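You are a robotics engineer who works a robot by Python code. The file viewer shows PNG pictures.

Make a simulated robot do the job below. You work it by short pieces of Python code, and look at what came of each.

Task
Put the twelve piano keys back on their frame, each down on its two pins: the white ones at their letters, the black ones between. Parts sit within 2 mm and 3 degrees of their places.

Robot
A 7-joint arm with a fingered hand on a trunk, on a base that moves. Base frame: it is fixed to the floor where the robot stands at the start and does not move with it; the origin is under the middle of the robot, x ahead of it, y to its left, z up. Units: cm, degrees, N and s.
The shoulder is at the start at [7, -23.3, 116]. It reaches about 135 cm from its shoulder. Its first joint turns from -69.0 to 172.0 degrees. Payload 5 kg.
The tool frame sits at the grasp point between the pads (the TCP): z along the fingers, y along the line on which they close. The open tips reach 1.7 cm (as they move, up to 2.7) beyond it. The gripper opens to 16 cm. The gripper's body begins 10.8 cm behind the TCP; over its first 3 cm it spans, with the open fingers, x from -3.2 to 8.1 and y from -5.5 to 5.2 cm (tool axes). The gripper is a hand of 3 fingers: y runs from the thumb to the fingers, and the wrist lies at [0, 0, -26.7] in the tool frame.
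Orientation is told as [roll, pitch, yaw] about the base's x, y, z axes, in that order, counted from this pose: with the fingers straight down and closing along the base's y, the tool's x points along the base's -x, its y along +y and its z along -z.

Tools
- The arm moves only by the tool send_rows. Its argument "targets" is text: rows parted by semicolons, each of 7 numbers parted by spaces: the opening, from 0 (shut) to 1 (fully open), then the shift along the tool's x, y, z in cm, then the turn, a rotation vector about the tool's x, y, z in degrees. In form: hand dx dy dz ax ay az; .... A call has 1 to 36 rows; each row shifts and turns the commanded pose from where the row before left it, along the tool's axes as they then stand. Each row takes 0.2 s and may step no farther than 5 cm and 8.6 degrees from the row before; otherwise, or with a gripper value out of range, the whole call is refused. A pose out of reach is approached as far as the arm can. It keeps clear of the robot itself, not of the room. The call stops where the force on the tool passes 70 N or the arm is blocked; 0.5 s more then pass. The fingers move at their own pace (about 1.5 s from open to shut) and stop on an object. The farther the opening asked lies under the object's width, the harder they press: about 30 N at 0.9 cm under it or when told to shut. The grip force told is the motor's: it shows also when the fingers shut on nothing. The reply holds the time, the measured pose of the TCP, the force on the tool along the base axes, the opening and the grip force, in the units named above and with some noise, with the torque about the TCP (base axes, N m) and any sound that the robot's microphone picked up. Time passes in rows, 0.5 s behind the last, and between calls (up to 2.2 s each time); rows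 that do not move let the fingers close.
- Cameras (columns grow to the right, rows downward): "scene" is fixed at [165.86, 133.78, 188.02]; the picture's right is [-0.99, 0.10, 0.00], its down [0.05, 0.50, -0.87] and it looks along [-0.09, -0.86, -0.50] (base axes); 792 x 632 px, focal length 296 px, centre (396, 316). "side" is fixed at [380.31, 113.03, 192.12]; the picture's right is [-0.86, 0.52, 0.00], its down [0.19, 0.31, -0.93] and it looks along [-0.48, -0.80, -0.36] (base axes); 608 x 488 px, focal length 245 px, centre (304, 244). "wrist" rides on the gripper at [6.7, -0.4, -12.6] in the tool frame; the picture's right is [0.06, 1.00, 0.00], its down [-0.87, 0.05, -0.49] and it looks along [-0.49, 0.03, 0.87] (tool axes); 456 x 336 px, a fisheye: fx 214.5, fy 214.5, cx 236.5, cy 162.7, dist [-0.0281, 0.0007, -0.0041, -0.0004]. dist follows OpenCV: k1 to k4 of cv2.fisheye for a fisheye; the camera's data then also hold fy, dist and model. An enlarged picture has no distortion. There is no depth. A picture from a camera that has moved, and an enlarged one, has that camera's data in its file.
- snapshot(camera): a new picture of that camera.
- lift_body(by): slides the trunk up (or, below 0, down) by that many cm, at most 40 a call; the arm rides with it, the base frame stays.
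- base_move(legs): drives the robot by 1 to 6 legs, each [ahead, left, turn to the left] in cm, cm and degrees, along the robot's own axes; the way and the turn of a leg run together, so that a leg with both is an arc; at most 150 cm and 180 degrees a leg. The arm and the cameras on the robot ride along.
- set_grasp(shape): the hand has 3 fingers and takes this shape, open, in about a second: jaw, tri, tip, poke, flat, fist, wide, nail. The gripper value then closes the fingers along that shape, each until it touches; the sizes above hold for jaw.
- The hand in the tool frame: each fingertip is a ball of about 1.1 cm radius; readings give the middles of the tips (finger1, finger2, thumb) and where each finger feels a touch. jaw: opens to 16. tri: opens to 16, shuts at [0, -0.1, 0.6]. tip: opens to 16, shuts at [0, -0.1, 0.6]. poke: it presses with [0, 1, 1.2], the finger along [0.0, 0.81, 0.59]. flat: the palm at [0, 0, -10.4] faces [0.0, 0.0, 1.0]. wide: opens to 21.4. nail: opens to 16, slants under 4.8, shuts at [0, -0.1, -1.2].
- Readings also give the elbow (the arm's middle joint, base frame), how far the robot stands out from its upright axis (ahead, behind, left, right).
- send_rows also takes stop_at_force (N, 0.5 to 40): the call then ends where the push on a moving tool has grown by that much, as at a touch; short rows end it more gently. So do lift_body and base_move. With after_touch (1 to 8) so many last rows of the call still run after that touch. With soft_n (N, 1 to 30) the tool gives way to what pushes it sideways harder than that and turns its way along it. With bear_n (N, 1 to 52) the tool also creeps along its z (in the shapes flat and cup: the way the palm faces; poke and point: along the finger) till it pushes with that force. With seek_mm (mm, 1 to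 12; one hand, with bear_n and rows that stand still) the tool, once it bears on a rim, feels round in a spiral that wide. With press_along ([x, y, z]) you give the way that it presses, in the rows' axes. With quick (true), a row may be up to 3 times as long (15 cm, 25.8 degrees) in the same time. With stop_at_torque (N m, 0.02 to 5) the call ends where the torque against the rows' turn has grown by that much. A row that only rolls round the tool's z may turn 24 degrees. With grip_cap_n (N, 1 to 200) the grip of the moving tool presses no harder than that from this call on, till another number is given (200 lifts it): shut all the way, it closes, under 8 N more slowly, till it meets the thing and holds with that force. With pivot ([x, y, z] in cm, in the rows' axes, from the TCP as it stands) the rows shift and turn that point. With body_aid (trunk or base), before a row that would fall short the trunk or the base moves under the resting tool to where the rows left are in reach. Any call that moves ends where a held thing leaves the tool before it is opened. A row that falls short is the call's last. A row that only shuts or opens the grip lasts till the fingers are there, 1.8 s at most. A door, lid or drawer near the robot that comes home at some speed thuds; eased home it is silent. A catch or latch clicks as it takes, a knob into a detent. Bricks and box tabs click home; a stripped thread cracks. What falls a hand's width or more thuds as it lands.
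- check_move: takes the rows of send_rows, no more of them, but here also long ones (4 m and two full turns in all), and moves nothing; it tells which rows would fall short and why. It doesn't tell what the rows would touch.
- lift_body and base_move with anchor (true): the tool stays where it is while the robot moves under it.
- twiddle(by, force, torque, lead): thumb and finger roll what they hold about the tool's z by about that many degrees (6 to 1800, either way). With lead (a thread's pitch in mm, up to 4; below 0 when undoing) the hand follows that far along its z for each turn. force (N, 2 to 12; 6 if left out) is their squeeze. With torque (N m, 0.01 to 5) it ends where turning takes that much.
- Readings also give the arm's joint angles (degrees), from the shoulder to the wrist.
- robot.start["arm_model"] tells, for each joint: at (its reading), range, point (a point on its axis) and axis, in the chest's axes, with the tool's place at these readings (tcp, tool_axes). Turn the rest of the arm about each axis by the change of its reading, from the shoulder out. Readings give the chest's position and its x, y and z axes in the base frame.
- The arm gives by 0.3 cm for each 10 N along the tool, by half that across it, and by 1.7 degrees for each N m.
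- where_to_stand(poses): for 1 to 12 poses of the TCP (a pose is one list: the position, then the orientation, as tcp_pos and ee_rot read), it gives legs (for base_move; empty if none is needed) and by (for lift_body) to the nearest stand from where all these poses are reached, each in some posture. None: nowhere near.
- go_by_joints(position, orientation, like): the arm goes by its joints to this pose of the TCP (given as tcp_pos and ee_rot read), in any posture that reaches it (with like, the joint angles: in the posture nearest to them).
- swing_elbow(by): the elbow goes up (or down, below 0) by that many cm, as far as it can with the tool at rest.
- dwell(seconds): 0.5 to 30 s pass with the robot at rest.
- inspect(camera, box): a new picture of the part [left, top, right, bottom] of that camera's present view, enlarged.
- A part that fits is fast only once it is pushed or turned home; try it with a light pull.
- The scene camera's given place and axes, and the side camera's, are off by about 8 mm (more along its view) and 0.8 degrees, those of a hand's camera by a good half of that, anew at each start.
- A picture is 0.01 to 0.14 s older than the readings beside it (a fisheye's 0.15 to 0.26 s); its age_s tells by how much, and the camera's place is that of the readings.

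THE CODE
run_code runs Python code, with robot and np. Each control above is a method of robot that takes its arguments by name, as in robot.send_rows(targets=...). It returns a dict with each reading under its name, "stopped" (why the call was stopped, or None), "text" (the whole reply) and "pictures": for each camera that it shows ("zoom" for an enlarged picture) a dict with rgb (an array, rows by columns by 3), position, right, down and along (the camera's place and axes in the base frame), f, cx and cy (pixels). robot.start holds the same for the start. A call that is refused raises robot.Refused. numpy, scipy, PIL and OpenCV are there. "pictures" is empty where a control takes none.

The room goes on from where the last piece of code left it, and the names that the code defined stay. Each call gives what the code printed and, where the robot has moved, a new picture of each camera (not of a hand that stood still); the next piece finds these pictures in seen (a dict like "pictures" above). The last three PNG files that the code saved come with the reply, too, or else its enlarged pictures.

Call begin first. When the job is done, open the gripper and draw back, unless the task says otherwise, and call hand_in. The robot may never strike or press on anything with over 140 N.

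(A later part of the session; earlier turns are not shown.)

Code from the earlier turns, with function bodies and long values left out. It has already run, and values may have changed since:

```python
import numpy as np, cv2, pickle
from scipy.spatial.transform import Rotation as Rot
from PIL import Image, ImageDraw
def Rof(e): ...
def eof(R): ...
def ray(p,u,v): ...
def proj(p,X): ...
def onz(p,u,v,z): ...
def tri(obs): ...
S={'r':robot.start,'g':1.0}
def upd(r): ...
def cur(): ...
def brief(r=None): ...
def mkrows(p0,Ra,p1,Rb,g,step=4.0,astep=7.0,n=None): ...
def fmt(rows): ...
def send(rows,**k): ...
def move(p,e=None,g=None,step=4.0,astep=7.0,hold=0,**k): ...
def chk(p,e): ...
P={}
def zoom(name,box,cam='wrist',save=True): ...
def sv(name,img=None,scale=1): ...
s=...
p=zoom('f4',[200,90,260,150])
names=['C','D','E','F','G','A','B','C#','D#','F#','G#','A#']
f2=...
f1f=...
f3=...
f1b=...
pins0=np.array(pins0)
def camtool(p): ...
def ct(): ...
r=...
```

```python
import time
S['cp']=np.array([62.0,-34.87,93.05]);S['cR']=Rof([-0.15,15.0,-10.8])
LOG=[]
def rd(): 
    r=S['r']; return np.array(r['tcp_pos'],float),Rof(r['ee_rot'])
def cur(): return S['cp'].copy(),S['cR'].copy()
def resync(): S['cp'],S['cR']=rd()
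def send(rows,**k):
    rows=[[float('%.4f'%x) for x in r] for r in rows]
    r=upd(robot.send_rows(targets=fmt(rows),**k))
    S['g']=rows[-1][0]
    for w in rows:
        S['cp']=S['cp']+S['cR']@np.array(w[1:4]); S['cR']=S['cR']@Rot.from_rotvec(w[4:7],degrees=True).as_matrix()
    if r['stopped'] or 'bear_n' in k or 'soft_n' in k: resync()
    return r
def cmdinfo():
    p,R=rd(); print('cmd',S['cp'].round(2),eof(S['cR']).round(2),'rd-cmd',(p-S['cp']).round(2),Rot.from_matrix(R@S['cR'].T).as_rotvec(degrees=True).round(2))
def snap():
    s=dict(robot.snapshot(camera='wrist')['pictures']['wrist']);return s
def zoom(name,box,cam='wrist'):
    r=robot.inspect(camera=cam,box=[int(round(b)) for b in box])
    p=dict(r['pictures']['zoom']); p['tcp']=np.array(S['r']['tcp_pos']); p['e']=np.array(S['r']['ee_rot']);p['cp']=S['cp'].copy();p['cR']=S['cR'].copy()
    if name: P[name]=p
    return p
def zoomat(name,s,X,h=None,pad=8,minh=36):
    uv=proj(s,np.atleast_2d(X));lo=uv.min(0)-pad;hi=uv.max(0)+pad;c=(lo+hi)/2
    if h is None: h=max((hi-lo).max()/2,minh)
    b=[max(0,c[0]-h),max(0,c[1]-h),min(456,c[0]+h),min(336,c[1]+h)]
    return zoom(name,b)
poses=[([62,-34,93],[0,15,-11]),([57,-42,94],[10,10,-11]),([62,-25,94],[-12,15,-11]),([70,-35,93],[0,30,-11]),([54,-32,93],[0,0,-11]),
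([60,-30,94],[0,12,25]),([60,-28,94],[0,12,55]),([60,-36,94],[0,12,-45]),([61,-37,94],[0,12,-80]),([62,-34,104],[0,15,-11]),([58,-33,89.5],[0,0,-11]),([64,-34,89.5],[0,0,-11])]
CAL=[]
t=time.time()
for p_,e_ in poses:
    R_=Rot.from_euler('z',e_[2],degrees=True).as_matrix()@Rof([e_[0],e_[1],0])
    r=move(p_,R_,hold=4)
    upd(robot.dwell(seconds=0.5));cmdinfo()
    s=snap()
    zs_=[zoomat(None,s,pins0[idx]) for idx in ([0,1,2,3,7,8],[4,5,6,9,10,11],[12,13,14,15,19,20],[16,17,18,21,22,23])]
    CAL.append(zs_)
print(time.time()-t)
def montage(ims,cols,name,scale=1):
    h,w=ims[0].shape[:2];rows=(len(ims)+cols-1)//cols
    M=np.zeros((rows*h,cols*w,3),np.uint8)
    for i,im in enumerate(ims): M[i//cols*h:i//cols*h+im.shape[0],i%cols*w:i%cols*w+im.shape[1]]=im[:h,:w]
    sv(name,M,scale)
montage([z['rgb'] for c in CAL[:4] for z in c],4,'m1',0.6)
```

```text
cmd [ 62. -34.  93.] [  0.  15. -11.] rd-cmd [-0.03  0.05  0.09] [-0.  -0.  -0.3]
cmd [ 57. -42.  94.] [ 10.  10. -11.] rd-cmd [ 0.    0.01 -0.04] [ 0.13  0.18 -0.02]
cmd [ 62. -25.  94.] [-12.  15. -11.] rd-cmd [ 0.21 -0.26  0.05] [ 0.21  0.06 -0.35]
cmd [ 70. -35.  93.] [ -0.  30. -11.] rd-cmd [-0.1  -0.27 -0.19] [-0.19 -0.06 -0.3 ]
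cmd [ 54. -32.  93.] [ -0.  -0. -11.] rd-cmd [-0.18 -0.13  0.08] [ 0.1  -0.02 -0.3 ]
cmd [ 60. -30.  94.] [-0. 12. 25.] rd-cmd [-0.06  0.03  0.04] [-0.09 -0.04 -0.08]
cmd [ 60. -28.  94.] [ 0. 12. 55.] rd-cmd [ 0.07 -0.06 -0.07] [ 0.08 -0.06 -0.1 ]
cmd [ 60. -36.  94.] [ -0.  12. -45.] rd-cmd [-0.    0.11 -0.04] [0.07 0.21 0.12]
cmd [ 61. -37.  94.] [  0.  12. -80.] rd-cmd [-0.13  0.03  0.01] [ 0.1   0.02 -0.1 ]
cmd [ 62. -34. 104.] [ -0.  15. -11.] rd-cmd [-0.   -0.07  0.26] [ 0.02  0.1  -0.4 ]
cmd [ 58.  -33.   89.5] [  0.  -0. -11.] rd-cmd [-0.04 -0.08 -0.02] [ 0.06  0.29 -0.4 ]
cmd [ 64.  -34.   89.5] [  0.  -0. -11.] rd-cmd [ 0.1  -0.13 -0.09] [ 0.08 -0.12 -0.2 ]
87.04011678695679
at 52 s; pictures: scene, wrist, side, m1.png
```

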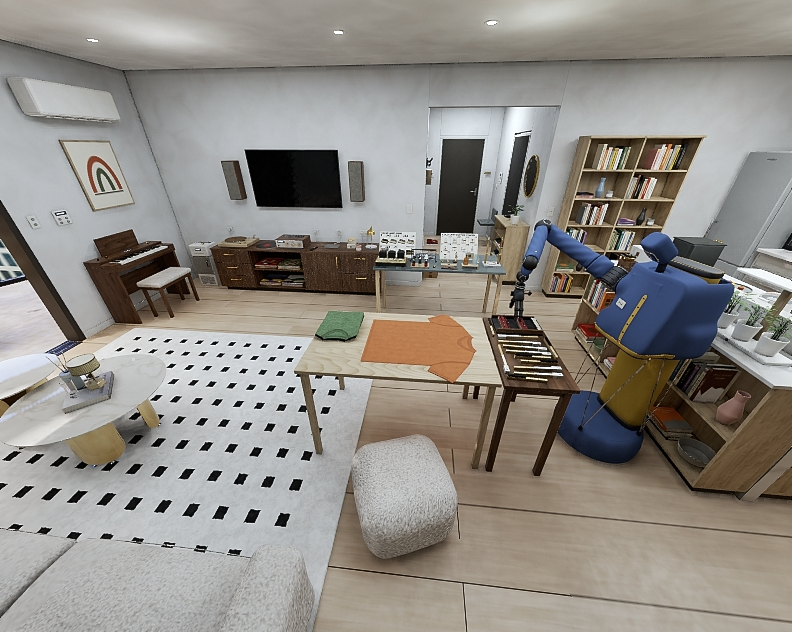

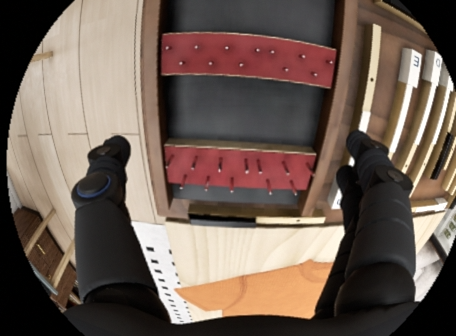

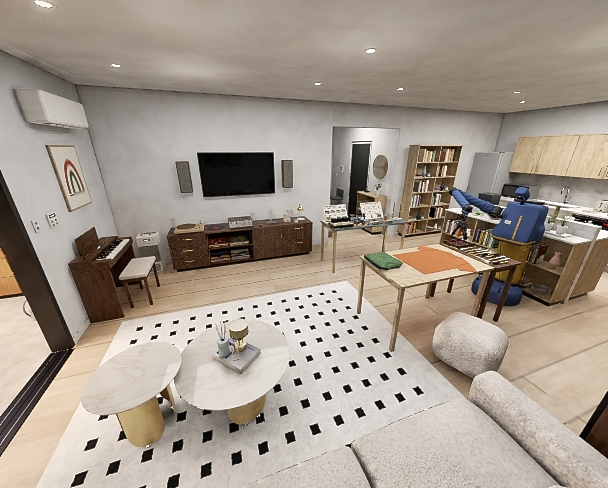

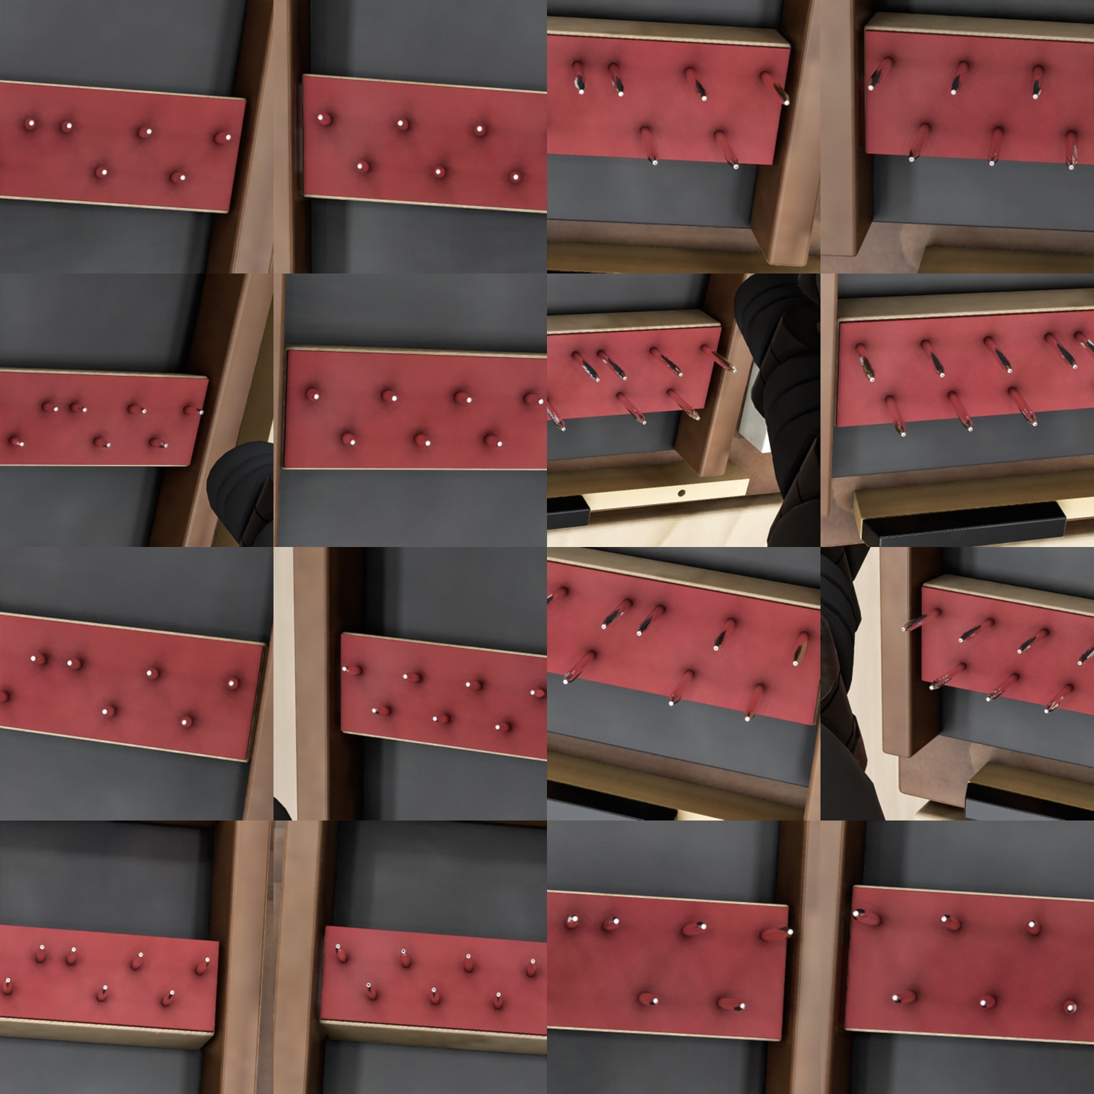

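```python
from scipy import ndimage as ndi
from scipy.optimize import least_squares
def blobs(p,dist,rad=0.075,thr=12):
    g=p['rgb'].astype(float).min(2)
    rpx=rad*p['f']/dist; sg=max(rpx/1.3,1.0)
    Lg=-ndi.gaussian_laplace(g,sg)*sg*sg
    mx=(Lg==ndi.maximum_filter(Lg,size=int(2*sg+1)|1))&(Lg>thr)&(ndi.gaussian_filter(g,0.7)>150)
    out=[]
    for v,u in zip(*np.nonzero(mx)):
        if 2<u<453 and 2<v<453:
            du=0.5*(Lg[v,u-1]-Lg[v,u+1])/(Lg[v,u-1]-2*Lg[v,u]+Lg[v,u+1]); dv=0.5*(Lg[v-1,u]-Lg[v+1,u])/(Lg[v-1,u]-2*Lg[v,u]+Lg[v+1,u])
            hxx=Lg[v,u-1]-2*Lg[v,u]+Lg[v,u+1];hyy=Lg[v-1,u]-2*Lg[v,u]+Lg[v+1,u];hxy=(Lg[v+1,u+1]+Lg[v-1,u-1]-Lg[v+1,u-1]-Lg[v-1,u+1])/4
            ev=np.linalg.eigvalsh([[hxx,hxy],[hxy,hyy]])
            if ev[1]/ev[0]>0.3: out.append((u+du+0.5,v+dv+0.5,Lg[v,u]))
    return np.array(out).reshape(-1,3)
def match(p,X,maxshift=80,tol=9,thr=25):
    dist=np.mean((X-p['position'])@p['along'])
    B=blobs(p,dist,thr=thr);uv=proj(p,X)
    if len(B)==0: return []
    best=(0,None)
    for b in B:
        for q in uv:
            d=b[:2]-q
            if np.hypot(*d)>maxshift: continue
            D=np.linalg.norm((uv+d)[:,None]-B[None,:,:2],axis=2)
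            j=D.argmin(1);m=D.min(1);sc=np.sum(np.maximum(0,1-(m/tol)**2)*np.minimum(B[j,2],80))
            if sc>best[0]: best=(sc,[(i,B[j[i],:2]) for i in range(len(X)) if m[i]<tol])
    return best[1] or []
groups=[[0,1,2,3,7,8],[4,5,6,9,10,11],[12,13,14,15,19,20],[16,17,18,21,22,23]]
# regularise initial guess
pi=pins0.copy();pi[:12,2]=82.3;pi[12:,2]=84.3
OBS=[]
for vi,c in enumerate(CAL):
    ns=[]
    for z,gp in zip(c,groups):
        m=match(z,pi[gp],tol=14); ns.append(len(m))
        if len(m)>=4:
            for i,uv in m: OBS.append((vi,gp[i],(uv[0]-z['cx'])/z['f'],(uv[1]-z['cy'])/z['f']))
    print(vi,ns)
OBS=np.array(OBS)
def camR(p):
    M=np.array([p['right'],p['down'],p['along']]).T;U,_,Vt=np.linalg.svd(M);return U@Vt
tc0=np.array([6.7,-0.4,-12.6]);Rc0=Rot.from_matrix([Rof(c[0]['e']).T@camR(c[0]) for c in CAL]).mean().as_matrix()
print(np.mean([camtool(c[0])[0] for c in CAL],0),np.std([camtool(c[0])[0] for c in CAL],0));print(Rc0)
def BA(OBS,x0=None,sp=0.08,sr=0.15):
    nv=len(CAL);vi=OBS[:,0].astype(int);pj=OBS[:,1].astype(int)
    Tp=np.array([(c[0]['cp']+c[0]['tcp'])/2 for c in CAL]);TR=np.array([Rof(c[0]['e']) for c in CAL])
    def unpack(x):
        X=x[:72].reshape(24,3);tc=x[72:75];Rc=Rc0@Rot.from_rotvec(x[75:78]).as_matrix();d=x[78:].reshape(nv,6)
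        R=Rot.from_rotvec(d[:,3:]).as_matrix()@TR;p=Tp+d[:,:3]
        return X,tc,Rc,d,p+R@tc,R@Rc
    def f(x):
        X,tc,Rc,d,cp,cR=unpack(x)
        Y=np.einsum('nji,nj->ni',cR[vi],X[pj]-cp[vi])
        e=(Y[:,:2]/Y[:,2:]-OBS[:,2:])/0.0005
        e=e/(1+(e**2).sum(1,keepdims=True)/4)**0.25
        return np.r_[e.ravel(),(d[:,:3]/sp).ravel(),(np.degrees(d[:,3:])/sr).ravel()]
    if x0 is None: x0=np.r_[pi.ravel(),tc0,0,0,0,np.zeros(nv*6)]
    s=least_squares(f,x0,x_scale='jac')
    X,tc,Rc,d,cp,cR=unpack(s.x)
    Y=np.einsum('nji,nj->ni',cR[vi],X[pj]-cp[vi]);e=(Y[:,:2]/Y[:,2:]-OBS[:,2:])
    return s,X,tc,Rc,d,cp,cR,e
s_,X_,tc,Rc,d_,cp_,cR_,e_=BA(OBS)
print(X_);print(tc,np.degrees(s_.x[75:78]));print(np.c_[d_[:,:3],np.degrees(d_[:,3:])]);print(np.percentile(np.linalg.norm(e_,axis=1)*1000,[50,75,90,97]))
```

```text
0 [6, 6, 6, 6]
1 [6, 6, 6, 6]
2 [6, 6, 6, 6]
3 [6, 6, 6, 6]
4 [6, 6, 6, 6]
5 [6, 6, 6, 4]
6 [6, 6, 6, 6]
7 [6, 6, 5, 6]
8 [6, 6, 6, 6]
9 [6, 6, 6, 6]
10 [6, 6, 6, 6]
11 [6, 6, 6, 6]
[  6.6579  -0.3539 -12.5726] [0.0979 0.0471 0.0861]
[[ 0.0618 -0.8694 -0.4902]
 [ 0.9981  0.0537  0.0304]
 [-0.0001 -0.4911  0.8711]]
[[ 58.8525 -24.5528  82.436 ]
 [ 58.2575 -27.3406  82.4326]
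 [ 57.6609 -30.1254  82.4327]
 [ 57.3826 -31.4328  82.43  ]
 [ 56.824  -34.0549  82.4249]
 [ 56.2639 -36.6795  82.4128]
 [ 55.7028 -39.3015  82.4204]
 [ 60.018  -26.2576  82.4295]
 [ 59.4215 -29.0451  82.4321]
 [ 58.5664 -33.0561  82.4292]
 [ 58.0072 -35.6803  82.4211]
 [ 57.4478 -38.3064  82.4063]
 [ 70.0782 -26.9506  83.93  ]
 [ 69.4796 -29.741   83.9286]
 [ 68.8841 -32.5282  83.9286]
 [ 68.6062 -33.8364  83.9256]
 [ 68.043  -36.4564  83.9312]
 [ 67.4845 -39.0782  83.9252]
 [ 66.9235 -41.706   83.9258]
 [ 72.22   -28.8698  83.9311]
 [ 71.6209 -31.6587  83.9358]
 [ 70.7623 -35.6684  83.9427]
 [ 70.2061 -38.2888  83.9356]
 [ 69.6465 -40.9122  83.9287]]
[  6.7428  -0.7141 -12.1803] [-0.2335  0.2479  0.4305]
[[ 0.0363  0.0421  0.0468 -0.0226  0.0445  0.0079]
 [-0.0772 -0.0397  0.0145  0.0018 -0.0642  0.0284]
 [ 0.0472 -0.0391  0.0308  0.0651 -0.0232  0.0737]
 [-0.0525  0.0197 -0.1368 -0.034   0.1162 -0.0393]
 [-0.0172 -0.087   0.0414 -0.0108 -0.0037  0.0329]
 [ 0.0183  0.0068  0.0218 -0.0572  0.0328 -0.1123]
 [-0.0324  0.033   0.0223  0.0071 -0.0166  0.0494]
 [-0.0127  0.0572  0.0216 -0.047  -0.0565 -0.0407]
 [ 0.0602  0.0332 -0.0286  0.0745 -0.0529 -0.0294]
 [ 0.0279 -0.0521 -0.0285 -0.0271 -0.0139 -0.0027]
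 [-0.032   0.0331 -0.0458 -0.005   0.0274  0.1176]
 [ 0.0343 -0.0074  0.0407 -0.0208 -0.0908 -0.0808]]
[0.1668 0.231  0.3135 0.426 ]
at 52 s; pictures: none, as the robot has not moved
```

```python
PINW=X_.copy()
dirv=(PINW[12:]-PINW[:12])[:,:2].mean(0);FY=np.degrees(np.arctan2(dirv[1],dirv[0]));print(FY)
RF=Rot.from_euler('z',FY,degrees=True).as_matrix()
OF=np.r_[PINW[12:19].mean(0)[:2],0.]
def toF(X): return (np.asarray(X)-OF)@RF
def toW(X): return np.asarray(X)@RF.T+OF
PF=toF(PINW);print(OF);
for n,a,b in zip(names,PF[:12],PF[12:]):print(n,a,b)
tcn=np.mean([camtool(c[0])[0] for c in CAL],0)
def toolpose(p):
    Rr=Rof(p['e']);Rk=camR(p)@Rc0.T
    R=Rot.from_matrix([Rr,Rk]).mean().as_matrix()
    pk=p['position']-R@tcn
    return (p['tcp']+pk+p['cp']+np.array([0,-0.05,0]))/3,R
def setcam(p,cpos,cR):
    q=dict(p);q['position']=np.array(cpos);q['right'],q['down'],q['along']=cR.T;return q
def fix(p):
    t,R=toolpose(p);return setcam(p,t+R@tc,R@Rc)
CALF=[[setcam(z,cp_[i],cR_[i]) for z in c] for i,c in enumerate(CAL)]
for i,c in enumerate(CAL): print((fix(c[0])['position']-cp_[i]).round(3),Rot.from_matrix(camR(fix(c[0]))@cR_[i].T).as_rotvec(degrees=True).round(2))
def RT(yaw=0,pitch=0,roll=0): return Rot.from_euler('z',FY+yaw,degrees=True).as_matrix()@Rof([roll,pitch,0])
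def snap():
    p=dict(robot.snapshot(camera='wrist')['pictures']['wrist']);p['tcp']=np.array(S['r']['tcp_pos']); p['e']=np.array(S['r']['ee_rot']);p['cp']=S['cp'].copy();p['cR']=S['cR'].copy();return p
def ortho(pics,z,u0,u1,v0,v1,ppc=40):
    # picture: columns = v, rows = u (as the wrist camera sees it)
    vs=np.arange(v0,v1,1/ppc)+.5/ppc;us=np.arange(u0,u1,1/ppc)+.5/ppc
    V,U=np.meshgrid(vs,us);W=toW(np.stack([U,V,np.full_like(U,z)],-1))
    out=np.zeros(U.shape+(3,),np.uint8)
    for p in sorted(pics,key=lambda q:q['f']):
        uv=(proj(p,W)-0.5).astype(np.float32);h,w=p['rgb'].shape[:2]
        im=cv2.remap(p['rgb'],uv[...,0],uv[...,1],cv2.INTER_CUBIC)
        m=(uv[...,0]>1)&(uv[...,0]<w-2)&(uv[...,1]>1)&(uv[...,1]<h-2)&((W-p['position'])@p['along']>0)
        out[m]=im[m]
    return out
def grid(img,u0,v0,ppc,step=2):
    im=Image.fromarray(img);d=ImageDraw.Draw(im)
    for v in np.arange(np.ceil(v0/step)*step,v0+img.shape[1]/ppc,step):
        x=(v-v0)*ppc;d.line([x,0,x,8],fill=(0,255,0));d.text((x+2,8),'%g'%round(v,2),fill=(0,255,0))
    for u in np.arange(np.ceil(u0/step)*step,u0+img.shape[0]/ppc,step):
        y=(u-u0)*ppc;d.line([0,y,8,y],fill=(0,255,0));d.text((10,y-5),'%g'%round(u,2),fill=(0,255,0))
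    return np.array(im)
def tiles(xs,ys,h=42):
    return [fix(zoom(None,[x-h,y-h,x+h,y+h])) for x in xs for y in ys]
SUR=[]
for (u,v) in [(-6,17),(-6,32),(-6,47)]:
    move(toW([u,v,96]),RT(0,18),hold=4);upd(robot.dwell(seconds=0.5));cmdinfo()
    SUR.append([fix(snap())]+tiles([195,275],[50,125,200]))
sv('o1',grid(ortho(SUR[1],79,-27,15,12,52,24),-27,12,24))
```

```text
-12.078332209947815
[ 68.4999 -34.3281   0.    ]
C [-11.4793   7.5402  82.436 ] [-0.0003  7.5445 83.93  ]
D [-11.4778   4.6897  82.4326] [-0.0018  4.6906 83.9286]
E [-11.4785   1.8416  82.4327] [-0.0009  1.8404 83.9286]
F [-11.477    0.5049  82.43  ] [ 0.0011  0.5031 83.9256]
G [-11.4746  -2.176   82.4249] [-0.0014 -2.1767 83.9312]
A [-11.4731  -4.8597  82.4128] [ 0.0011 -4.8574 83.9252]
B [-11.4732  -7.5411  82.4204] [ 0.0023 -7.5445 83.9258]
C# [-9.9829  6.1171 82.4295] [ 2.4956  6.1159 83.9311]
D# [-9.9828  3.2664 82.4321] [ 2.4934  3.2634 83.9358]
F# [-9.9797 -0.8347 82.4292] [ 2.4928 -0.8372 83.9427]
G# [-9.9775 -3.5179 82.4211] [ 2.4973 -3.516  83.9356]
A# [-9.9749 -6.2028 82.4063] [ 2.4989 -6.1985 83.9287]
[-0.043 -0.068 -0.033] [ 0.1  -0.04 -0.03]
[ 0.056 -0.003  0.012] [-0.04  0.06 -0.03]
[-0.031 -0.016 -0.087] [-0.02  0.06 -0.04]
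[-0.031 -0.063  0.098] [ 0.06 -0.1   0.04]
[ 0.054  0.053 -0.006] [-0.   -0.01 -0.06]
[-0.005 -0.023 -0.051] [ 0.04 -0.06  0.07]
[ 0.06  -0.03  -0.016] [-0.03  0.05 -0.02]
[-0.008 -0.057 -0.002] [0.06 0.05 0.  ]
[-0.072 -0.009  0.039] [-0.04  0.11  0.05]
[-0.009  0.     0.045] [ 0.06 -0.06  0.01]
[ 0.026 -0.023  0.061] [-0.05 -0.01 -0.05]
[-0.03  -0.034 -0.022] [0.01 0.05 0.02]
cmd [ 66.19 -16.45  96.  ] [  0.    18.   -12.08] rd-cmd [ 0.07 -0.1  -0.04] [ 0.04  0.2  -0.02]
cmd [69.33 -1.78 96.  ] [  0.    18.   -12.08] rd-cmd [ 0.17  0.03 -0.09] [ 0.04  0.2  -0.02]
cmd [72.47 12.89 96.  ] [  0.    18.   -12.08] rd-cmd [ 0.26 -0.16 -0.16] [ 0.04  0.2  -0.12]
at 59 s; pictures: scene, wrist, side, o1.png
```

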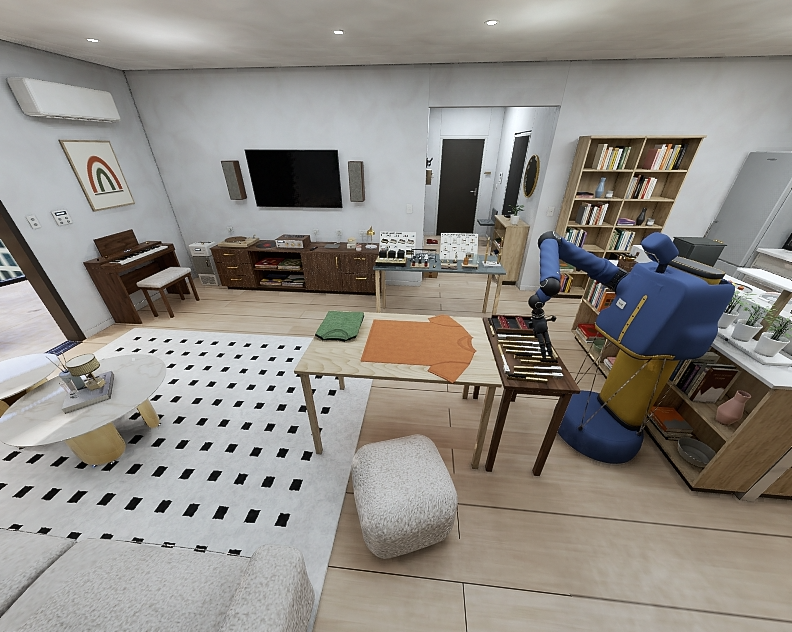

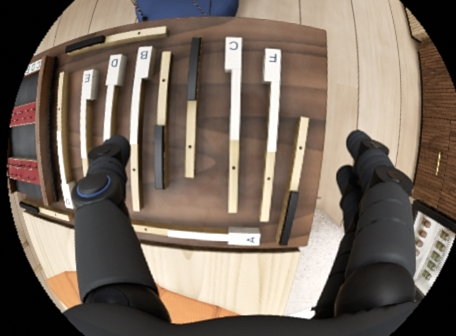

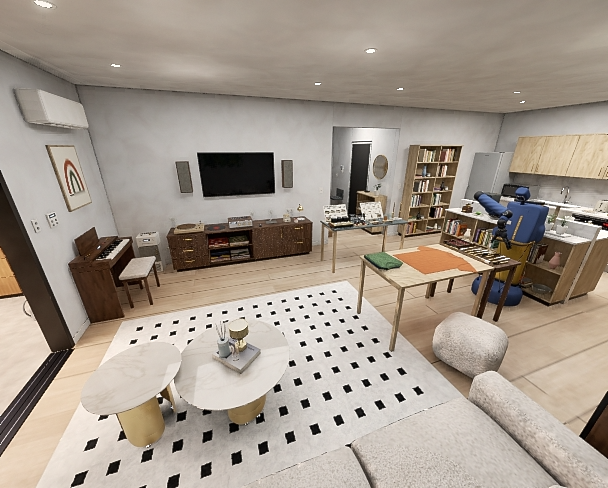

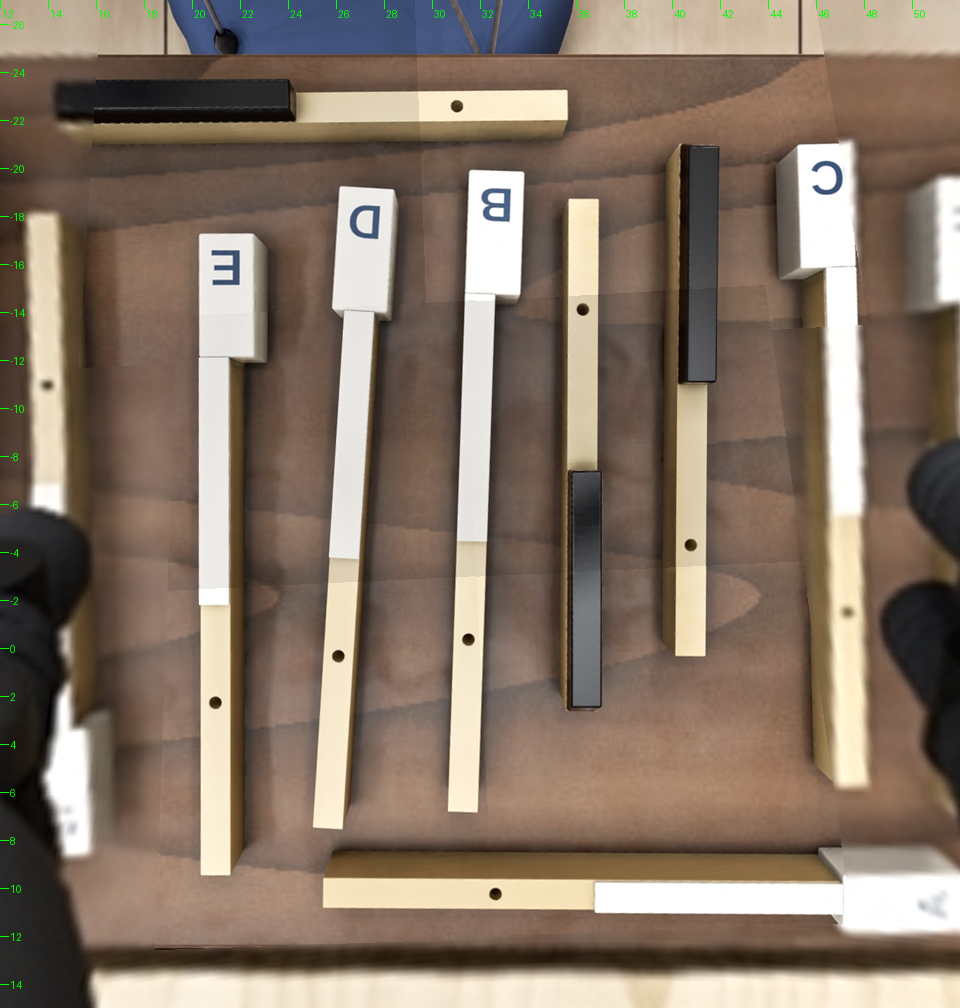

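```python
def best_tile(pics,X,margin=12):
    b=None
    for p in pics:
        if p.get('model')=='fisheye':continue
        uv=proj(p,X);m=min(uv.min(),456-uv.max())
        if m>margin and (b is None or m>b[0]): b=(m,p)
    return None if b is None else b[1]
def findhole(pics,XF,z,rad=0.8):
    # dark dot near XF (frame coords) on plane z; returns world point on plane and the picture
    W=toW([XF[0],XF[1],z]);p=best_tile(pics,W)
    if p is None: return None
    ppc=60;im=ortho([p],z,XF[0]-rad,XF[0]+rad,XF[1]-rad,XF[1]+rad,ppc).astype(float)
    g=im[...,:2].mean(2);Lg=ndi.gaussian_laplace(g,0.17*ppc)
    v,u=np.unravel_index(Lg.argmax(),Lg.shape)
    yy,xx=np.mgrid[:g.shape[0],:g.shape[1]];m=np.hypot(yy-v,xx-u)<0.38*ppc
    ring=np.median(g[m&(np.hypot(yy-v,xx-u)>0.31*ppc)]);dark=np.median(g[np.hypot(yy-v,xx-u)<0.15*ppc])
    if ring-dark<40: return None
    w=np.clip((ring-g)/(ring-dark)*2-0.5,0,1)*m
    c=np.array([(w*yy).sum(),(w*xx).sum()])/w.sum()
    return np.array([XF[0]-rad+(c[0]+.5)/ppc,XF[1]-rad+(c[1]+.5)/ppc,z]),p,2*np.sqrt(w.sum()/np.pi)/ppc
H0={'G':(-11,14),'E':(2.25,21),'D':(0.3,26.1),'B':(-0.4,31.5),'k1':(-14.1,36.3),'k2':(-4.3,40.8),'C':(-1.5,47.3),'A':(10.2,32.6),'k3':(-22.6,31)}
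for k,h in H0.items():
    ob=[]
    for s in SUR:
        f=findhole(s,h,79,1.2)
        if f: ob.append((f[1],*proj(f[1],toW(f[0]))));print(k,f[0],f[2])
    if len(ob)>1:
        X,e=tri(ob);print('   ->',toF(X),np.round(e,3))
sv('o1',grid(ortho(SUR[0],79,-27,15,-12,30,24),-27,-12,24))
sv('o2',grid(ortho(SUR[2],79,-27,15,28,68,24),-27,28,24))
```

```text
G [-10.8619  14.4887  79.    ] 0.4995717963336642
E [ 2.3678 21.5046 79.    ] 0.5075983716905975
E [ 2.2805 20.9794 79.    ] 0.5094131907807387
   -> [ 1.9559 21.3238 80.0383] [0.039 0.039]
D [ 0.4298 26.6292 79.    ] 0.503896303070784
D [ 0.3399 26.1007 79.    ] 0.5084746228108366
   -> [ 0.0827 26.2737 80.0367] [0.041 0.041]
B [-0.3531 31.5194 79.    ] 0.5051415872209922
k1 [-14.1053  36.2919  79.    ] 0.5047381121220812
k1 [-14.0972  36.0023  79.    ] 0.5032705608737191
   -> [-13.9948  36.1965  79.582 ] [0.004 0.004]
k2 [-4.2875 40.7794 79.    ] 0.5034701953787427
k2 [-4.2676 40.4936 79.    ] 0.5090127741328019
   -> [-4.3568 40.6015 79.5744] [0.01 0.01]
C [-1.4461 46.9441 79.    ] 0.5798698992052939
A [10.25   32.6484 79.    ] 0.5016094444420335
k3 [-22.512   31.6275  79.    ] 0.5723437497760402
k3 [-22.5706  31.0351  79.    ] 0.5068303687527422
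   -> [-22.0061  31.0443  80.1712] [0.025 0.025]
at 59 s; pictures: o1.png, o2.png
```

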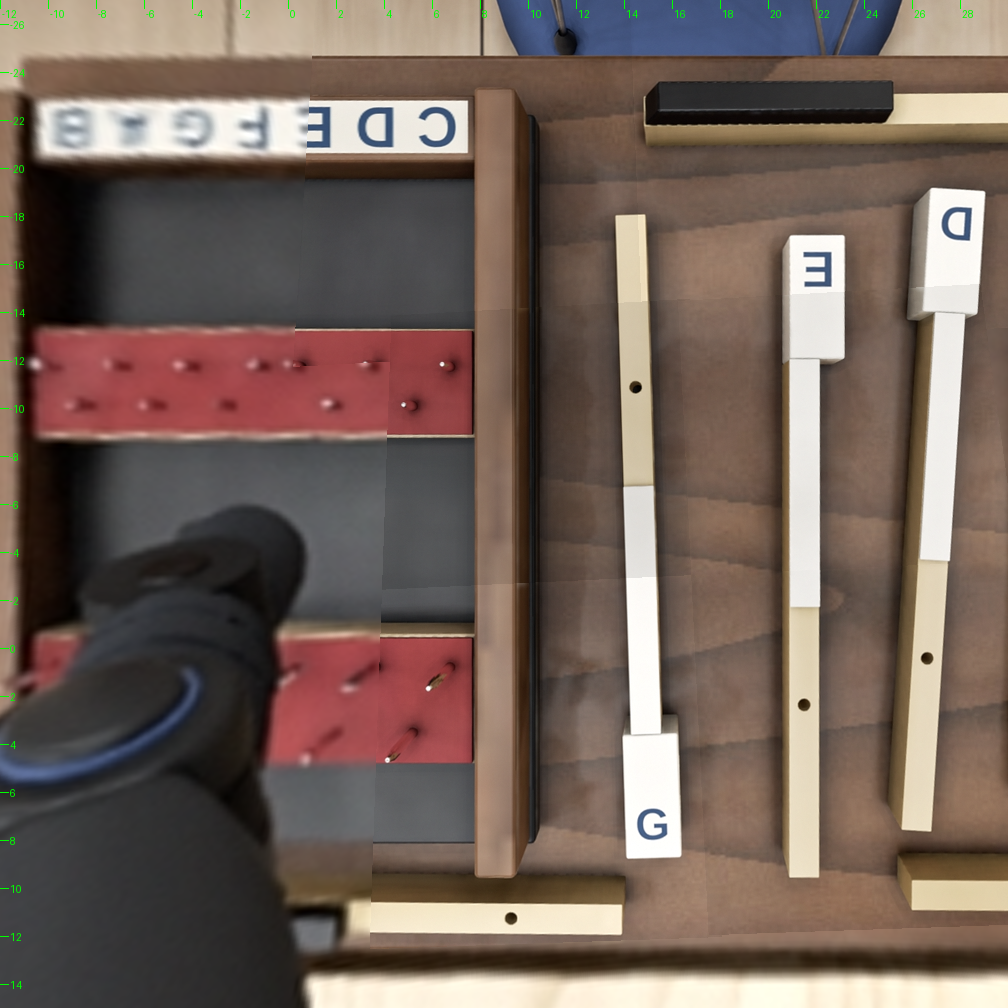

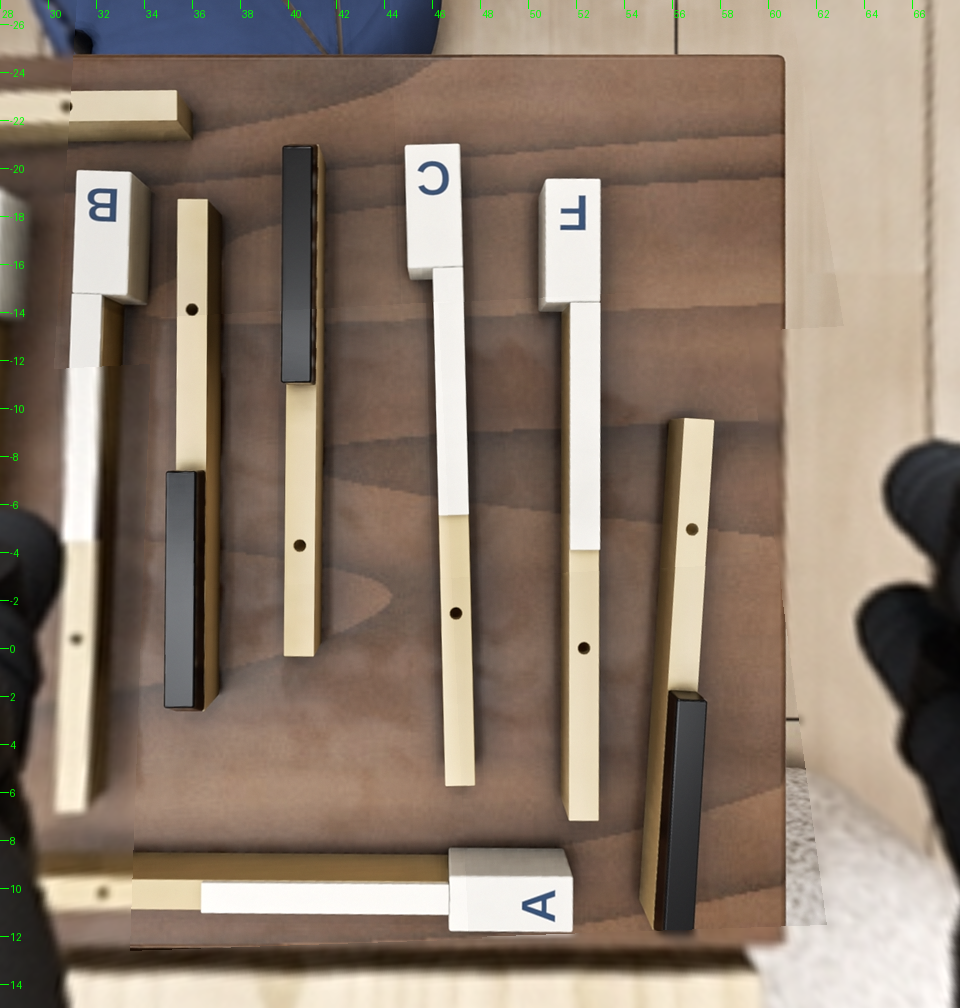

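```python
def pnp(pics,ids=None,sp=0.15,sr=0.25,verbose=True,maxshift=25):
    # pics: zooms from one pose, already fixed; returns corrected camera pos, R
    ids=np.arange(24) if ids is None else np.array(ids)
    c0=pics[0]['position'];R0_=camR(pics[0]);ob=[]
    for p in pics:
        uv=proj(p,PINW[ids]);ok=(uv.min(1)>5)&(uv.max(1)<451)
        if ok.sum()==0: continue
        for i,q in match(p,PINW[ids[ok]],maxshift=maxshift,tol=4):
            ob.append((ids[ok][i],(q[0]-p['cx'])/p['f'],(q[1]-p['cy'])/p['f']))
    ob=np.array(ob);X=PINW[ob[:,0].astype(int)]
    def res(x):
        R=Rot.from_rotvec(x[3:],degrees=True).as_matrix()@R0_;Y=(X-c0-x[:3])@R
        return (Y[:,:2]/Y[:,2:]-ob[:,1:])
    def f(x):
        e=res(x)/0.0004;e=e/(1+(e**2).sum(1,keepdims=True)/4)**0.35
        return np.r_[e.ravel(),x[:3]/sp,x[3:]/sr]
    s=least_squares(f,np.zeros(6));e=np.linalg.norm(res(s.x),axis=1)*1000
    if verbose: print('pnp n',len(ob),'d',s.x.round(3),'res',np.median(e).round(2),e.max().round(2))
    return c0+s.x[:3],Rot.from_rotvec(s.x[3:],degrees=True).as_matrix()@R0_
ims=[grid(ortho(CALF[i],81,-16,12,-12,12,24),-16,-12,24) for i in (1,2)]
montage(ims,2,'o1')
ims=[grid(ortho(CALF[i],81,-16,12,-12,12,24),-16,-12,24) for i in (3,4)]
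montage(ims,2,'o2')
for i in range(1,5): print(toF(cp_[i]))
```

```text
[-14.2015 -12.8881 106.8616]
[-11.518    9.3535 107.4661]
[  1.7923  -1.1324 106.6908]
[-21.472   -1.7573 105.2599]
at 59 s; pictures: o1.png, o2.png
```

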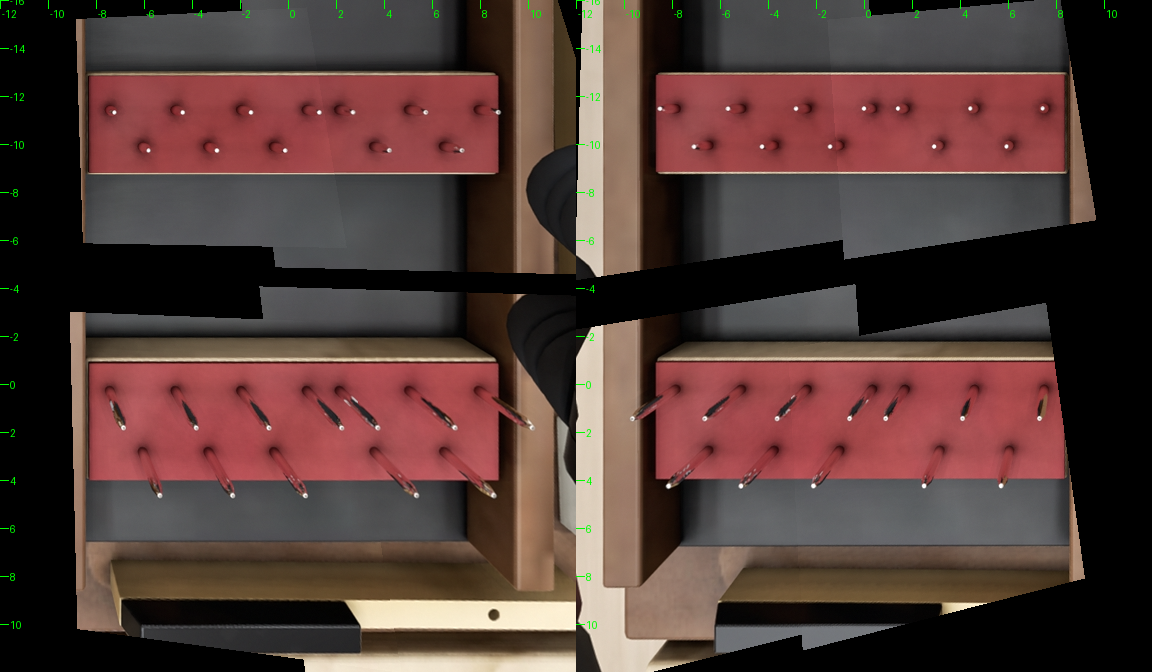

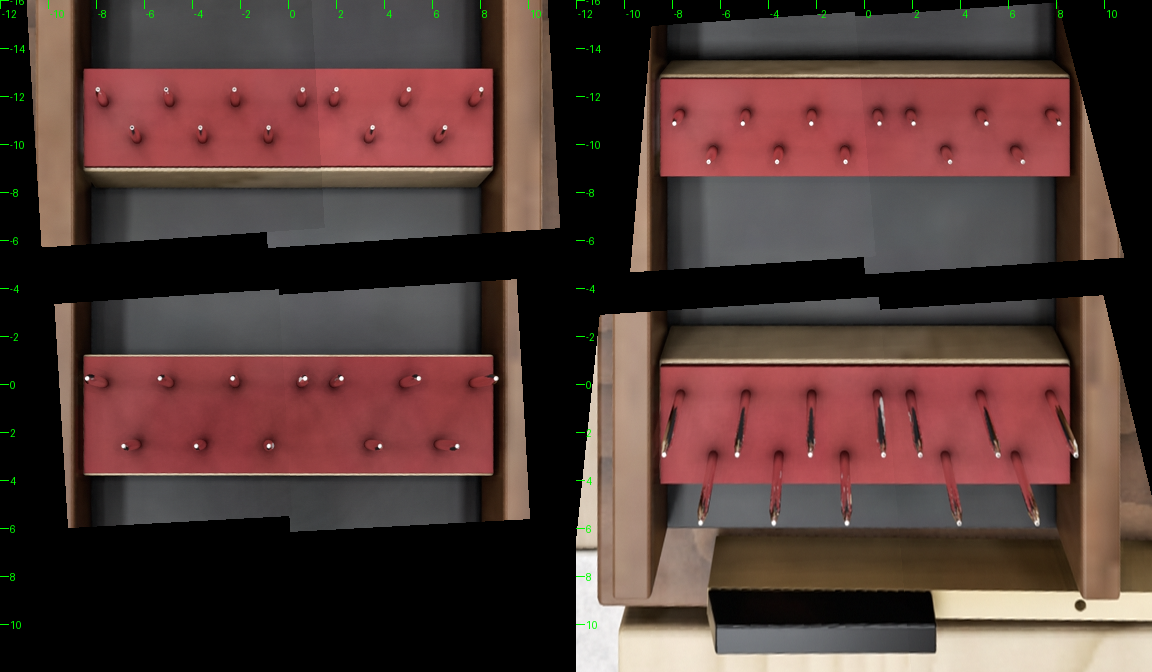

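```python
def trio(obs,z=81,u0=-16,v0=-12,ppc=24):
    A=np.zeros((3,3));b=np.zeros(3);rs=[]
    for i,x,y in obs:
        X=np.array([u0+y/ppc,v0+(x%576)/ppc,z]);o=toF(cp_[i]);d=(X-o)/np.linalg.norm(X-o);M=np.eye(3)-np.outer(d,d);A+=M;b+=M@o;rs.append((o,d))
    X=np.linalg.solve(A,b);return X.round(2),[round(np.linalg.norm(np.cross(X-o,d)),2) for o,d in rs]
print('felt back rail corner B side front',trio([(1,89,362),(2,656,362),(3,84,356),(4,661,365)]))
print('felt back rail corner C side back',trio([(1,498,480),(3,492,473),(4,1069,484)]))
print('felt front rail corner',trio([(1,498,173),(2,1066,172),(3,492,166),(4,1069,176)]))
print('felt front rail corner2',trio([(1,498,75),(2,1066,74),(3,492,69),(4,1069,78)]))
print('cheek C back inner top',trio([(1,516,590),(4,1084,599)]),'outer',trio([(1,553,590),(4,1119,599)]))
print('cheek B back inner top',trio([(2,641,586),(4,650,597)]),'outer',trio([(2,604,586),(4,614,597)]))
print('frame floor back C',trio([(1,467,542),(4,1056,528)]))
print('key hole',trio([(1,494,614),(4,1080,605)]))
print('black top rear far',trio([(1,360,653),(4,935,653)]),'near',trio([(1,360,627),(4,935,624)]))
print('black top front near',trio([(1,143,626),(2,716,625),(4,717,624)]))
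print('key bottom front near',trio([(1,112,560),(2,745,568),(4,716,536)]))
print('key wood top front near',trio([(1,122,599),(2,719,601),(4,709,589)]))
print('table corner',trio([(2,626,638),(4,599,604)]))
```

```text
felt back rail corner B side front (array([-1.12, -8.37, 81.41]), [np.float64(0.01), np.float64(0.03), np.float64(0.01), np.float64(0.03)])
felt back rail corner C side back (array([ 3.67,  8.34, 81.48]), [np.float64(0.01), np.float64(0.02), np.float64(0.0)])
felt front rail corner (array([-8.89,  8.39, 81.41]), [np.float64(0.02), np.float64(0.05), np.float64(0.05), np.float64(0.02)])
felt front rail corner2 (array([-12.9 ,   8.39,  81.39]), [np.float64(0.02), np.float64(0.04), np.float64(0.04), np.float64(0.02)])
cheek C back inner top (array([ 7.83,  8.76, 81.88]), [np.float64(0.02), np.float64(0.02)]) outer (array([ 7.7 , 10.11, 82.  ]), [np.float64(0.0), np.float64(0.0)])
cheek B back inner top (array([ 7.73, -8.65, 81.92]), [np.float64(0.0), np.float64(0.0)]) outer (array([  7.67, -10.08,  81.97]), [np.float64(0.01), np.float64(0.01)])
frame floor back C (array([ 7.79,  8.64, 79.45]), [np.float64(0.03), np.float64(0.03)])
key hole (array([10.58,  9.48, 79.92]), [np.float64(0.0), np.float64(0.0)])
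black top rear far (array([11.13,  2.95, 81.07]), [np.float64(0.01), np.float64(0.01)]) near (array([10.12,  2.99, 80.96]), [np.float64(0.04), np.float64(0.04)])
black top front near (array([ 9.94, -6.1 , 81.1 ]), [np.float64(0.04), np.float64(0.01), np.float64(0.05)])
key bottom front near (array([ 9.95, -6.69, 77.85]), [np.float64(0.03), np.float64(0.02), np.float64(0.05)])
key wood top front near (array([ 9.9 , -6.67, 79.92]), [np.float64(0.02), np.float64(0.01), np.float64(0.01)])
table corner (array([ 13.32, -12.3 ,  77.72]), [np.float64(0.0), np.float64(0.0)])
at 59 s; pictures: none, as the robot has not moved
```

```python
move(toW([-7,40,92]),RT(0,0),hold=1)
def grip(g,n=1,**k): return send([[g,0,0,0,0,0,0]]*n,**k)
for g in [0.3,0.2,0.15,0.125,0.1,0.075,0.05,0.0,0.13]:
    r=grip(g,3);print(g,r['width'],r['fingertips'],r['grasp_force'])
print(r['text'])
sc=robot.start['pictures']['scene'];sd=robot.start['pictures']['side']
uv=proj(sc,S['cp']);zoom('s1',[uv[0]-35,uv[1]-45,uv[0]+35,uv[1]+15],'scene')
uv=proj(sd,S['cp']);zoom('s2',[uv[0]-25,uv[1]-25,uv[0]+25,uv[1]+15],'side')
zoom('w1',[170,100,310,260])
sv('s1');sv('s2');sv('w1',scale=2)
```

```text
0.3 4.87 [[1.47, 3.43, 0.59], [-1.5, 3.56, 0.6], [-0.06, -3.5, 0.47]] 0.1
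0.2 3.22 [[1.54, 2.56, 0.64], [-1.53, 2.59, 0.66], [-0.03, -2.73, 0.45]] 0.0
0.15 2.44 [[1.44, 2.3, 0.65], [-1.47, 2.29, 0.62], [0.01, -2.43, 0.53]] 0.0
0.125 1.87 [[1.56, 1.91, 0.62], [-1.46, 1.94, 0.58], [-0.02, -2.03, 0.43]] 0.0
0.1 1.71 [[1.5, 1.78, 0.6], [-1.51, 1.84, 0.63], [0.05, -1.99, 0.52]] 0.0
0.075 1.23 [[1.43, 1.68, 0.72], [-1.54, 1.71, 0.64], [0.04, -1.81, 0.43]] 0.1
0.05 0.6 [[1.54, 1.32, 0.58], [-1.46, 1.33, 0.56], [-0.06, -1.52, 0.51]] 0.0
0.0 0.01 [[1.55, 0.35, 0.34], [-1.43, 0.38, 0.46], [0.06, -0.41, 0.2]] 30.1
0.13 2.05 [[1.44, 2.1, 0.62], [-1.54, 2.04, 0.62], [0.0, -2.2, 0.5]] 0.1
clock: 72.3
tcp_pos: [70.07, 6.2, 92.05]
ee_rot: [0.1, 0.3, -12.3]
contact_force: [0.6, -0.1, 1.1]
mean force: [-0.06, -0.18, -0.04]
moment: [-0.01, 0.01, 0.02]
width: 2.05
grasp_force: 0.1
shape: jaw
fingertips: [[1.44, 2.1, 0.62], [-1.54, 2.04, 0.62], [0.0, -2.2, 0.5]]
joint angles: [120.6, 12.4, -115.7, 105.1, -64.5, 24.0, 103.5]
elbow: [55.82, -32.32, 142.84]
joints allow a turn about the tool's z of: [70.0, -290.0]
trunk travel left (down, up): [-55.0, 39.0]
robot x, y, heading: [-0.15, -0.13, -0.1]
stands out: [75.1, 28.0, 28.0, 40.6]
chest position: [0.66, -0.23, 115.85]
chest axes: [[1.0, 0.0, -0.0047], [0.0, 1.0, 0.002], [0.0047, -0.002, 1.0]]
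at 72 s; pictures: scene, wrist, side, s1.png, s2.png, w1.png
```

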